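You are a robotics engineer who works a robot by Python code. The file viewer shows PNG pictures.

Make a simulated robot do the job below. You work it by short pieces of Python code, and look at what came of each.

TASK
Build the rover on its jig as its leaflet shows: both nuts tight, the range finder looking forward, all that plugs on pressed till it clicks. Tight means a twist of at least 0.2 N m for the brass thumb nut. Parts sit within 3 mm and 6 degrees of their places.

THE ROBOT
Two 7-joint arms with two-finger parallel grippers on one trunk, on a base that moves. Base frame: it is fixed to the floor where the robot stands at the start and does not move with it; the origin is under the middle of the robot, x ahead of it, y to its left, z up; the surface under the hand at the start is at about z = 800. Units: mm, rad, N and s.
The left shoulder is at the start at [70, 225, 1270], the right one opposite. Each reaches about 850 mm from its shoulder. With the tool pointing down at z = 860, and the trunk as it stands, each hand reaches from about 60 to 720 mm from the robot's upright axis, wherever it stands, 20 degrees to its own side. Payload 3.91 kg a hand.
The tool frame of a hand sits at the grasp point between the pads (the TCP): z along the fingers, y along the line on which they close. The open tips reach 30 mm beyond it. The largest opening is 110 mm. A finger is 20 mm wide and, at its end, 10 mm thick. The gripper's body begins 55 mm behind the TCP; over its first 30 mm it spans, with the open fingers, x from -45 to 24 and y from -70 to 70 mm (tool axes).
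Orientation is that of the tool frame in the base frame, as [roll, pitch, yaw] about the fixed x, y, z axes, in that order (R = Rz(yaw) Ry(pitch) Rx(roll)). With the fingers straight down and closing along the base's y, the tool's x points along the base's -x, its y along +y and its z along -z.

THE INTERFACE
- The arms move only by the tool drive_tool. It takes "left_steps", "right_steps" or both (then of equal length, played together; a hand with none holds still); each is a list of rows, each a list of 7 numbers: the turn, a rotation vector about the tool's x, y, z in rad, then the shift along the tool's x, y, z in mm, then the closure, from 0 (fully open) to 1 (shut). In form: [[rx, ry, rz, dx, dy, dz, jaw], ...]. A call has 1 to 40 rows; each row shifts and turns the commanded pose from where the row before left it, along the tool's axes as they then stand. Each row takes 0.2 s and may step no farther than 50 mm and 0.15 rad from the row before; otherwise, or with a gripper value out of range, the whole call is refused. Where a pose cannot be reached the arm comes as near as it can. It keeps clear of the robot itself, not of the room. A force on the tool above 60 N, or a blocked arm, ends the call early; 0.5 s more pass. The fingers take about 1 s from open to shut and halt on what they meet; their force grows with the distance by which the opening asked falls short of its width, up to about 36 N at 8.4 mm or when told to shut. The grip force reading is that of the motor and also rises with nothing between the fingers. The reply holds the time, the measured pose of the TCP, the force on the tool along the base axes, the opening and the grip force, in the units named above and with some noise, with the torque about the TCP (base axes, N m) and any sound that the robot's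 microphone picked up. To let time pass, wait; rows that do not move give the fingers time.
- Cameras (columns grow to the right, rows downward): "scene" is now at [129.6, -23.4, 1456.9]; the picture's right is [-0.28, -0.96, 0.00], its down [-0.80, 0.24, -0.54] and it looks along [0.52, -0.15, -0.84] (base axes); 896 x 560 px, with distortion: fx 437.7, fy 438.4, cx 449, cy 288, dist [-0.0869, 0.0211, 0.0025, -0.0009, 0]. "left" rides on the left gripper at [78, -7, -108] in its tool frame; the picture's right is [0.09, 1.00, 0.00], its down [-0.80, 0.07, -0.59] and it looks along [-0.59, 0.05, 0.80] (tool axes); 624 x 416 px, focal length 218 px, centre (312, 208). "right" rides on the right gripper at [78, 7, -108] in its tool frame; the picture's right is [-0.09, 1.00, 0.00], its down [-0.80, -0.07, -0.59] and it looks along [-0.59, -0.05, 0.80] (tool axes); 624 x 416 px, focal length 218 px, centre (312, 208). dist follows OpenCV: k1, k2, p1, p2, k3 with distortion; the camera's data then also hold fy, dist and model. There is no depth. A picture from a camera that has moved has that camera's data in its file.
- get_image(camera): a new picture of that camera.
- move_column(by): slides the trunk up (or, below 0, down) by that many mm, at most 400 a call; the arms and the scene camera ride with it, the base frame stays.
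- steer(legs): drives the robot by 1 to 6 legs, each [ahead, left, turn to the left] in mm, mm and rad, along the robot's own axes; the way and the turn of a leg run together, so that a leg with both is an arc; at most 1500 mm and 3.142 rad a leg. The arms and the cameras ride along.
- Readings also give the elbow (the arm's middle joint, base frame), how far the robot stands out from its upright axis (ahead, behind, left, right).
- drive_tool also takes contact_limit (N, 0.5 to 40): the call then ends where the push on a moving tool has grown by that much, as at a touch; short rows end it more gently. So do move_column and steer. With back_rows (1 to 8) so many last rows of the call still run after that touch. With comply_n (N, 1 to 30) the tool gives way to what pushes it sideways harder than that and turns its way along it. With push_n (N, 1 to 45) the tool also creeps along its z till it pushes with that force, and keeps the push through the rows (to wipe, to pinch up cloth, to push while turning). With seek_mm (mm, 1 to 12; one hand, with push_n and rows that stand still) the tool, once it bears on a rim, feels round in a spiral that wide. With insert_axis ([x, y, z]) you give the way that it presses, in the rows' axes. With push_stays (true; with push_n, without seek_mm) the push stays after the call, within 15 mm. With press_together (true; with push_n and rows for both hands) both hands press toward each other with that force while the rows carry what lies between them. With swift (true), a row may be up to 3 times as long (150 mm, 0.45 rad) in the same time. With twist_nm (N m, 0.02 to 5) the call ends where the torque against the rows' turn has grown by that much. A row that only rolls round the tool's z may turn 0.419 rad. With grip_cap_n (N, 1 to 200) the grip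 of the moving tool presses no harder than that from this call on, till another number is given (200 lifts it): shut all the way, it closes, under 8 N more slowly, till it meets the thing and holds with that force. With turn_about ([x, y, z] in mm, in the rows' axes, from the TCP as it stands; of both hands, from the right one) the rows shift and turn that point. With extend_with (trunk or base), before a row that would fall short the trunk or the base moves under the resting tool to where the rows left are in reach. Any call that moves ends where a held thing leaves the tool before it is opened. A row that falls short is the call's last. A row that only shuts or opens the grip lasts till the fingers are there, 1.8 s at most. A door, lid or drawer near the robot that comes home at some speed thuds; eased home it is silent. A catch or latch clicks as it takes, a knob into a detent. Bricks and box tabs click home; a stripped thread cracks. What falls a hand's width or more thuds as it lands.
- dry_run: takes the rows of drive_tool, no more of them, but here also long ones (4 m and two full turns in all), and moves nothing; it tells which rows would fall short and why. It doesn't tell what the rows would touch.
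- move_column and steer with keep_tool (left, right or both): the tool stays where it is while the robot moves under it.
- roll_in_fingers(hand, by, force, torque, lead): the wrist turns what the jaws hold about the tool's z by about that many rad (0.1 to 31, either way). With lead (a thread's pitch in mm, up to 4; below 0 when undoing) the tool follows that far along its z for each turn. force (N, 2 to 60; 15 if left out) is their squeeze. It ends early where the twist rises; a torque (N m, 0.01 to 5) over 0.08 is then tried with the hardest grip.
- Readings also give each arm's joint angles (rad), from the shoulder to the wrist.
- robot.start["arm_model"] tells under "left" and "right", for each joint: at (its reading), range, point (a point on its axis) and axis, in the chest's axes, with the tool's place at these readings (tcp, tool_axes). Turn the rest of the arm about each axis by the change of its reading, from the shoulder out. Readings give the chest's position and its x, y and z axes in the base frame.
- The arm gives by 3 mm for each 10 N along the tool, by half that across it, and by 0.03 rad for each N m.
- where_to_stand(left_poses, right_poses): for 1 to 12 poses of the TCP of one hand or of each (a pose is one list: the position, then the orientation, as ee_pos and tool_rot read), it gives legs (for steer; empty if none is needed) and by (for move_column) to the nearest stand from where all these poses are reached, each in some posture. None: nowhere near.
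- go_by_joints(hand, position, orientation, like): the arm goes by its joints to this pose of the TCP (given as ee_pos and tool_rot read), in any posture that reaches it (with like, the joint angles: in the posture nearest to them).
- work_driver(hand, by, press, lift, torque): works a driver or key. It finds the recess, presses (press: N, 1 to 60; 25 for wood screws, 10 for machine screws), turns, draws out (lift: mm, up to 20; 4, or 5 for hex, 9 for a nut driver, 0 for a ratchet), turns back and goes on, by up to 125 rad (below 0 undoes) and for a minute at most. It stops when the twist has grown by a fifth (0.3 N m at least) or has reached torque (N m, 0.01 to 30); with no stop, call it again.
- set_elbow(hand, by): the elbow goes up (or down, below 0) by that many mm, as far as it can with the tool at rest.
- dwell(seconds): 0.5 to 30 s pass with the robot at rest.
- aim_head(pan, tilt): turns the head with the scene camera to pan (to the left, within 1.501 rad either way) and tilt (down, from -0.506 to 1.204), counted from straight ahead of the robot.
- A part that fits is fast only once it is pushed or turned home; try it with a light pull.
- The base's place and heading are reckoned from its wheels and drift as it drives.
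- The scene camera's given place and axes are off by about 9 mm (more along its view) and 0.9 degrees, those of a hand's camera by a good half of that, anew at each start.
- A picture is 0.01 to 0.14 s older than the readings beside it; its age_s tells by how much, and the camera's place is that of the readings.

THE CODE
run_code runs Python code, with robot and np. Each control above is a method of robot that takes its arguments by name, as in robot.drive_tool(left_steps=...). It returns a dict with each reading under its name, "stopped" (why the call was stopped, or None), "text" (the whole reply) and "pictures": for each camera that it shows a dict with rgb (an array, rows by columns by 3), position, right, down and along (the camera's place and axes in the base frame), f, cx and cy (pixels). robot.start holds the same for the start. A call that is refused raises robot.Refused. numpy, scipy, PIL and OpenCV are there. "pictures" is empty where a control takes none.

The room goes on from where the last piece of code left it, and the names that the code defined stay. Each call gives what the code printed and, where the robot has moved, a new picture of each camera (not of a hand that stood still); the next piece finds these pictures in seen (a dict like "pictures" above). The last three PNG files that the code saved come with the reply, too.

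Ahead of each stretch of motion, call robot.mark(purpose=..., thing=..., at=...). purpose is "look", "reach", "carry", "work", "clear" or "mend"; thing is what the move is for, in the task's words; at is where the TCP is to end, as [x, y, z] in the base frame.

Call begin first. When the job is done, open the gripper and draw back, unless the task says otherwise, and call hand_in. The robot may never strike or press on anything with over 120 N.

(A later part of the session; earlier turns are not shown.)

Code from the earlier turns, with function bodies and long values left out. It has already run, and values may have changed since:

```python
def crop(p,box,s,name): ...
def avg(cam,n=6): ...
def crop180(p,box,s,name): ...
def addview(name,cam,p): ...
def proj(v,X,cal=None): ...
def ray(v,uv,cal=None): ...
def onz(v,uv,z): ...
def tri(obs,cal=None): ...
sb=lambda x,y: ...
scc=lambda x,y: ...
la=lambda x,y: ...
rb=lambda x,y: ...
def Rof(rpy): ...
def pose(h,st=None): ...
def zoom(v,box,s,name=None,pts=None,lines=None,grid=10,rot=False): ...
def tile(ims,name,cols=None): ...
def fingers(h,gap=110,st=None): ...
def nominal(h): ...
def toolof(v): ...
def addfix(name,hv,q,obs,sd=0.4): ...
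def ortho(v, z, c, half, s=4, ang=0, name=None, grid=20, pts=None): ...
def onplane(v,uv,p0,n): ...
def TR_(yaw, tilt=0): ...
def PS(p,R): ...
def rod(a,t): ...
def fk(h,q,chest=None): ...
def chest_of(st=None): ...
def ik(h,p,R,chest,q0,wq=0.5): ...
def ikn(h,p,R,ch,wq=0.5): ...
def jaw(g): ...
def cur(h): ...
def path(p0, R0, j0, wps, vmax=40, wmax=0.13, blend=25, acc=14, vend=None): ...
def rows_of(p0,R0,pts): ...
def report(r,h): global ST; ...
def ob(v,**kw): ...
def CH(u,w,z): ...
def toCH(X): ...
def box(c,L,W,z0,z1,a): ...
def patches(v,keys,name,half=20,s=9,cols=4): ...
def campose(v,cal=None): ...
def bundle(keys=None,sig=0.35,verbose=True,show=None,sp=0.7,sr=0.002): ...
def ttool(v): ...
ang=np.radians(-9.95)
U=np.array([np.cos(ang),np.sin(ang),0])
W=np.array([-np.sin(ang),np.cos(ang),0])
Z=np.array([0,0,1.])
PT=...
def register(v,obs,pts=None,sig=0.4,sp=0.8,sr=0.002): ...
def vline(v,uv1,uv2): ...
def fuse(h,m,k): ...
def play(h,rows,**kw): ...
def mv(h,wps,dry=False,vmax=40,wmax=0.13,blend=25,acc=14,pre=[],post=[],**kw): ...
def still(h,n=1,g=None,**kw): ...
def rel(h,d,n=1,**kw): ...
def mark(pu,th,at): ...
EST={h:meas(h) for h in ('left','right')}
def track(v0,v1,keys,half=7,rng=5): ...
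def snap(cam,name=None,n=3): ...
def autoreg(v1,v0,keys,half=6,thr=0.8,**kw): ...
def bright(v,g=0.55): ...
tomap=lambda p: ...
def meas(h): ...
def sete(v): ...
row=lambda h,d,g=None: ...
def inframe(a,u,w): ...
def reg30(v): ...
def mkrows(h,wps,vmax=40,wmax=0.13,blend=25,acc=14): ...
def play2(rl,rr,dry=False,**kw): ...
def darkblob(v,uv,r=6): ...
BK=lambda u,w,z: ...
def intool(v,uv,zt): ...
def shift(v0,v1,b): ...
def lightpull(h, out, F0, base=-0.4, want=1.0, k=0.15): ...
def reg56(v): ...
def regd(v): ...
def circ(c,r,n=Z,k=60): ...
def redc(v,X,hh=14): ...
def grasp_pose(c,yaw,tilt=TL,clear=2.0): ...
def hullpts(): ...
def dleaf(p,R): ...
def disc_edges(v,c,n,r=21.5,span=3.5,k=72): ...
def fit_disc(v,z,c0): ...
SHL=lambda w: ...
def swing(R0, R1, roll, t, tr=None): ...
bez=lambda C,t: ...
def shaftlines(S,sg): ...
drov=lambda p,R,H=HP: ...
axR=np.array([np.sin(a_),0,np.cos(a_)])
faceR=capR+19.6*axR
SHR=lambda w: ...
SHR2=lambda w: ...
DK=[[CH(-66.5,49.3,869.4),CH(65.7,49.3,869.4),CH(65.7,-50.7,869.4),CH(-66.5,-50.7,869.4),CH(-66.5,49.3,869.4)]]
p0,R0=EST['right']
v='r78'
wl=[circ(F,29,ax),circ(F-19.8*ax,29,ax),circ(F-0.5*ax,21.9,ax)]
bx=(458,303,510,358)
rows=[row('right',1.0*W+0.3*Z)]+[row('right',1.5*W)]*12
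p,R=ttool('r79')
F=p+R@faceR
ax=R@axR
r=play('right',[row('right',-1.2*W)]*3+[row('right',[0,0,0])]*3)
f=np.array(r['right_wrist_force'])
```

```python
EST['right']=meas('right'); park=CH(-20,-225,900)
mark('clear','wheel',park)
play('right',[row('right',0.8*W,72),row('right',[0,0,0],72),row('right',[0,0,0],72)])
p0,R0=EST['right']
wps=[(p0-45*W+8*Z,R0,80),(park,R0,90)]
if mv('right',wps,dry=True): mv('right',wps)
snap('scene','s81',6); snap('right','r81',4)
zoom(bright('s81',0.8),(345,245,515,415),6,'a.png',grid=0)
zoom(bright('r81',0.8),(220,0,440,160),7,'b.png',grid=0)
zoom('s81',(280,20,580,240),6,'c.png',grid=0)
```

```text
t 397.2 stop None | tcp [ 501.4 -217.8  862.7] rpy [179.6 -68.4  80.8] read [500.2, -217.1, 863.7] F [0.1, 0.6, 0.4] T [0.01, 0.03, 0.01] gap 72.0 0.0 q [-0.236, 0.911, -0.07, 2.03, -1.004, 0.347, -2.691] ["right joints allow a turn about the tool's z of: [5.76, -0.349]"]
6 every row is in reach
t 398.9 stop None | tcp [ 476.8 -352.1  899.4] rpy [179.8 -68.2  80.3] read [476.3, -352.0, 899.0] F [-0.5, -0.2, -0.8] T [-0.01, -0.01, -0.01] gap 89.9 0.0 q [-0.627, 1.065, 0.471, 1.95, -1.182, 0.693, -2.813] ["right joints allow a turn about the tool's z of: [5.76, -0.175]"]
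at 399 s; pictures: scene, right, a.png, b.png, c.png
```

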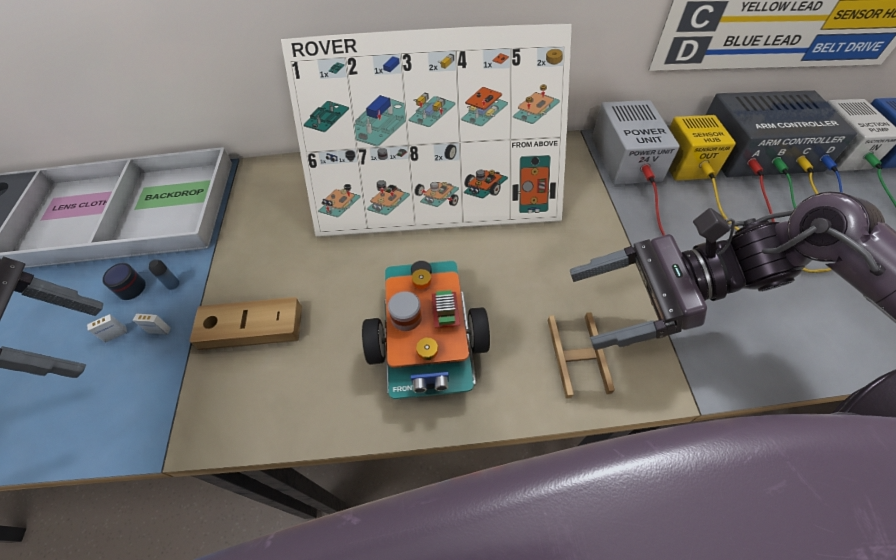

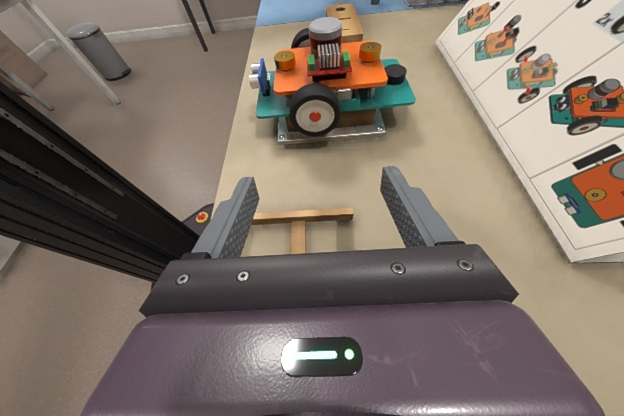

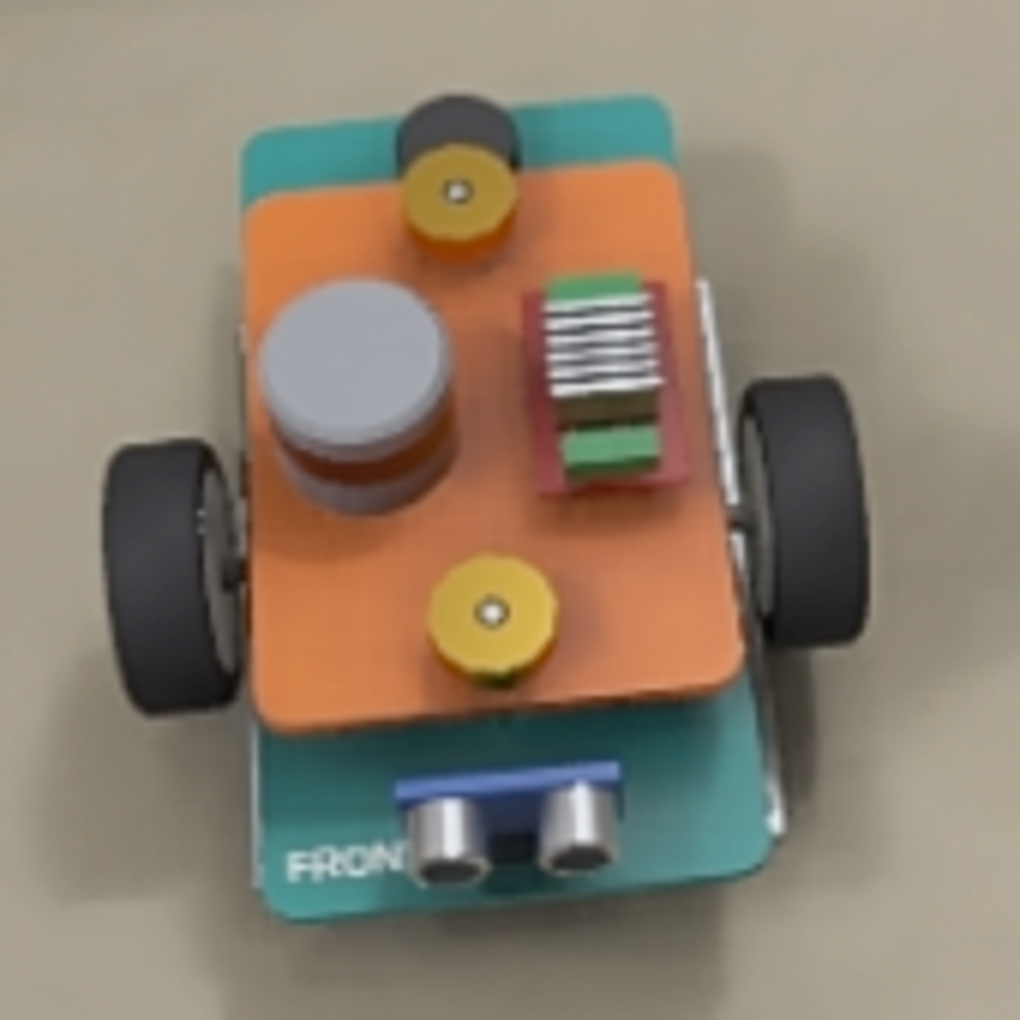

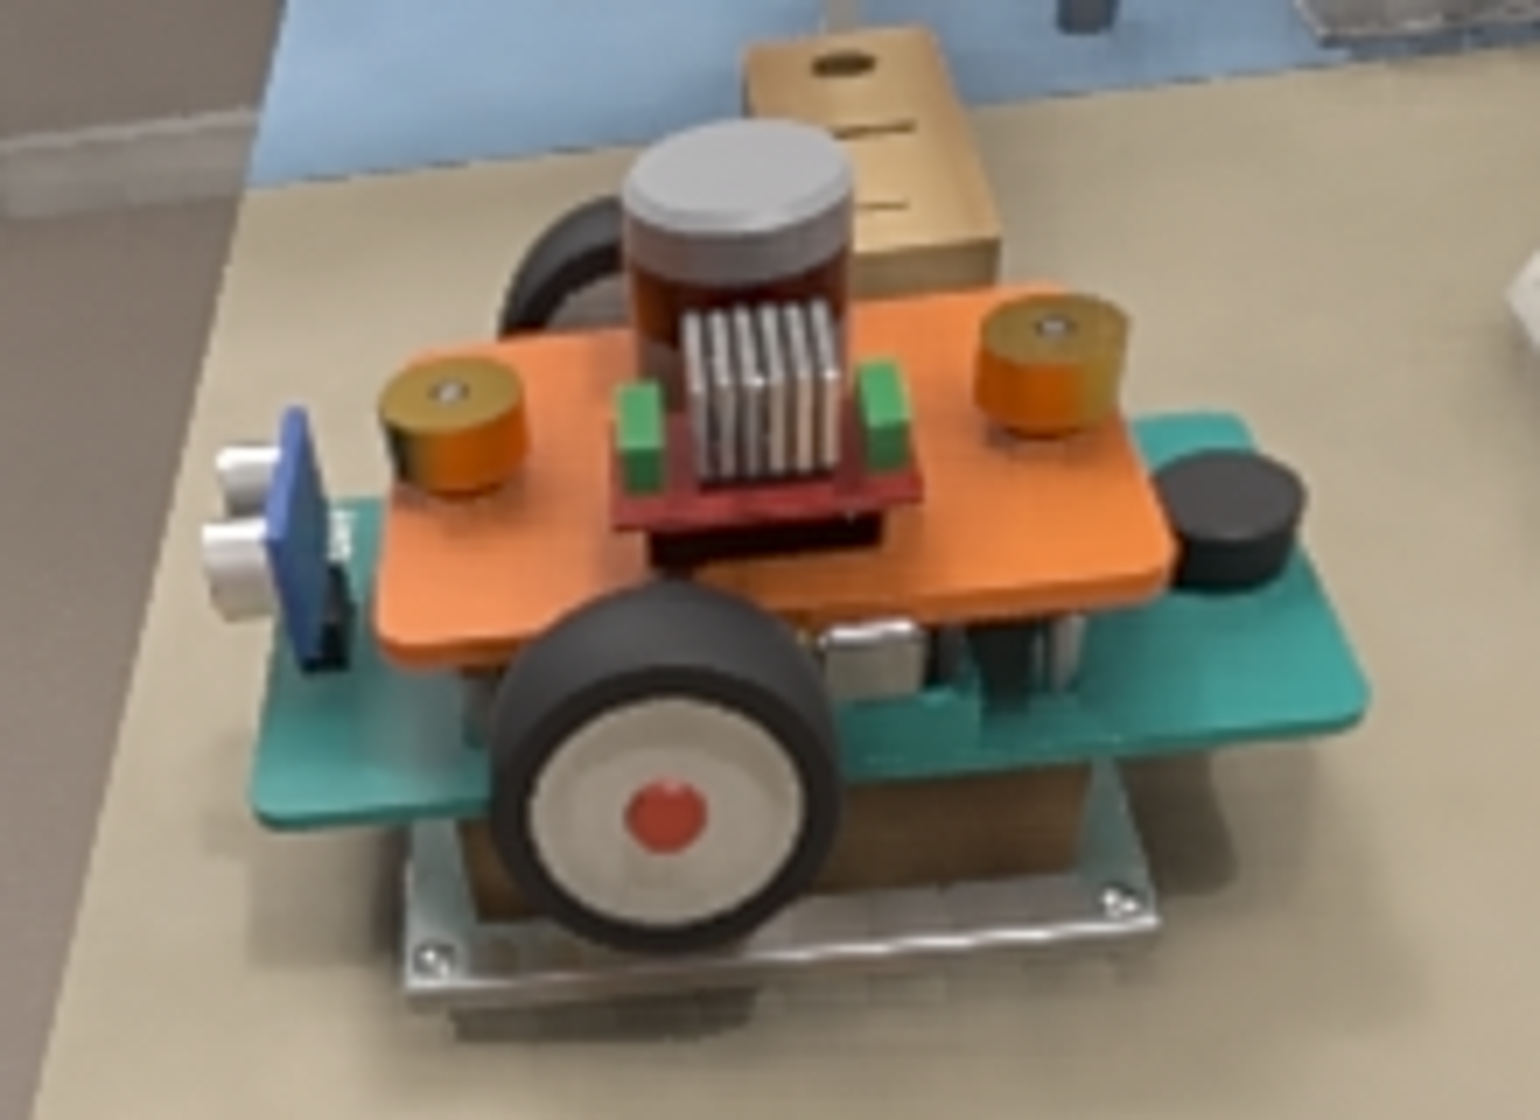

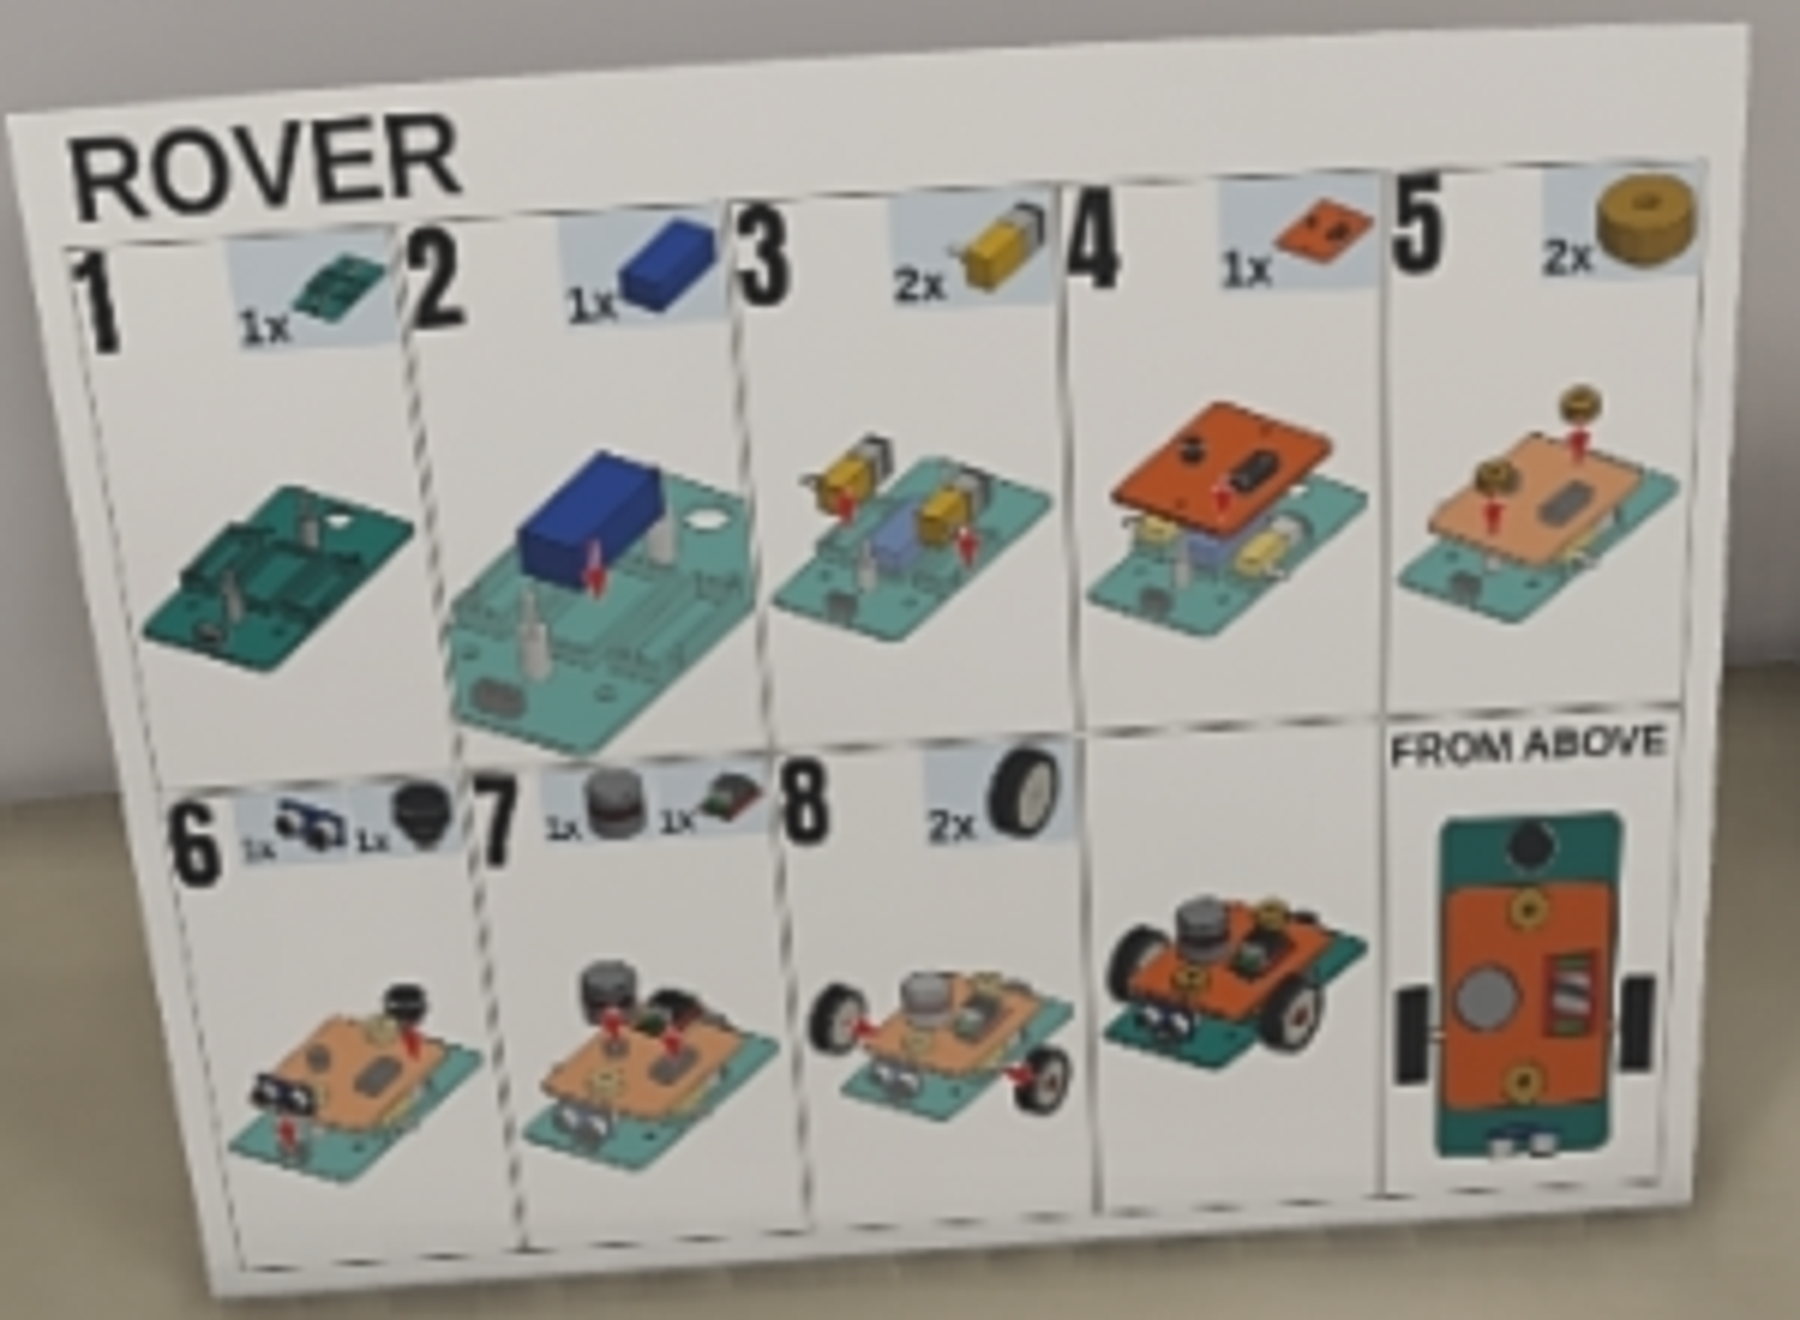

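```python
PT['_blk']=BK(0,-30,824.6); PT['_lBL']=PT['leafBL']; PT['_lBR']=PT['leafBR']
t=track('s58','s81',['_blk','_lBL','_lBR'],14); print(t)
register('s81',{k:tuple(proj('s81',PT[k]+d)) for k,(d,m) in t.items()},sp=1.3)
for k,(u,w) in dict(cFL=(-97,46),cFR=(-97,-46),cBL=(100,46),cBR=(100,-46)).items(): PT[k]=CH(u,w,842.2)
for s in ('s18','s19','s58'): print(s,track(s,'s81',['cFL','cFR','cBL','cBR'],9))
tile([ortho(bright(k,0.8),842.2,CH(0,0,0),(120,90),3.5,ang,grid=20) for k in ('s0','s18','s81')],'a.png')
```

```text
{'_blk': (array([-0.25,  0.  ,  0.  ]), 0.99), '_lBL': (array([0.25, 0.  , 0.  ]), 0.97), '_lBR': (array([-0.25,  0.25,  0.  ]), 0.98)}
s81 e [ 0.03  0.03 -0.17] [ 1.2  -1.57 -0.29] res [0.1 0.2 0.1] tool in CH [-551.37   38.14    0.  ] [0. 0. 0.]
s18 {'cFL': (array([ 1. , -0.5,  0. ]), 0.9), 'cFR': (array([ 1. , -0.5,  0. ]), 0.88), 'cBL': (array([0.5 , 0.25, 0.  ]), 0.99), 'cBR': (array([5.  , 3.25, 0.  ]), 0.54)}
s19 {'cFL': (array([ 0.75, -0.5 ,  0.  ]), 0.9), 'cFR': (array([ 0.75, -0.75,  0.  ]), 0.87), 'cBL': (array([0.5 , 0.25, 0.  ]), 0.99), 'cBR': (array([5.  , 2.75, 0.  ]), 0.39)}
s58 {'cFL': (array([0., 1., 0.]), 0.77), 'cFR': (array([ 0.25, -0.25,  0.  ]), 0.94), 'cBL': (array([-1.5, -5. ,  0. ]), 0.06), 'cBR': (array([-1.  , -0.25,  0.  ]), 0.62)}
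at 399 s; pictures: a.png
```

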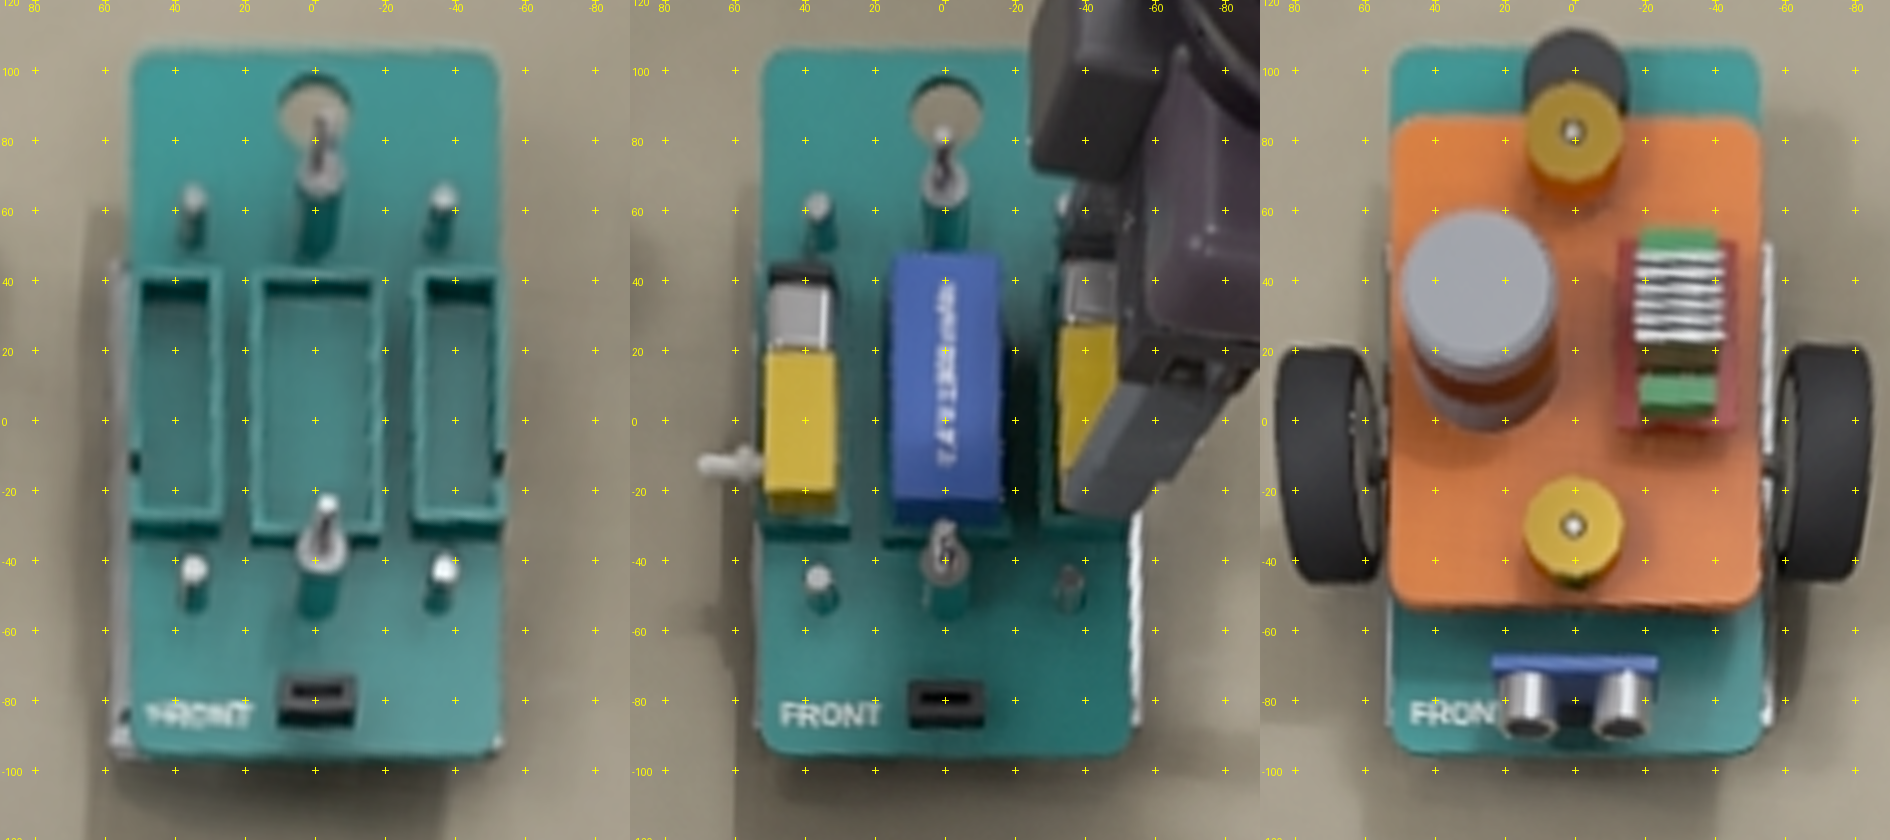

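Request:
hand_in()

```text
Handed in.
```

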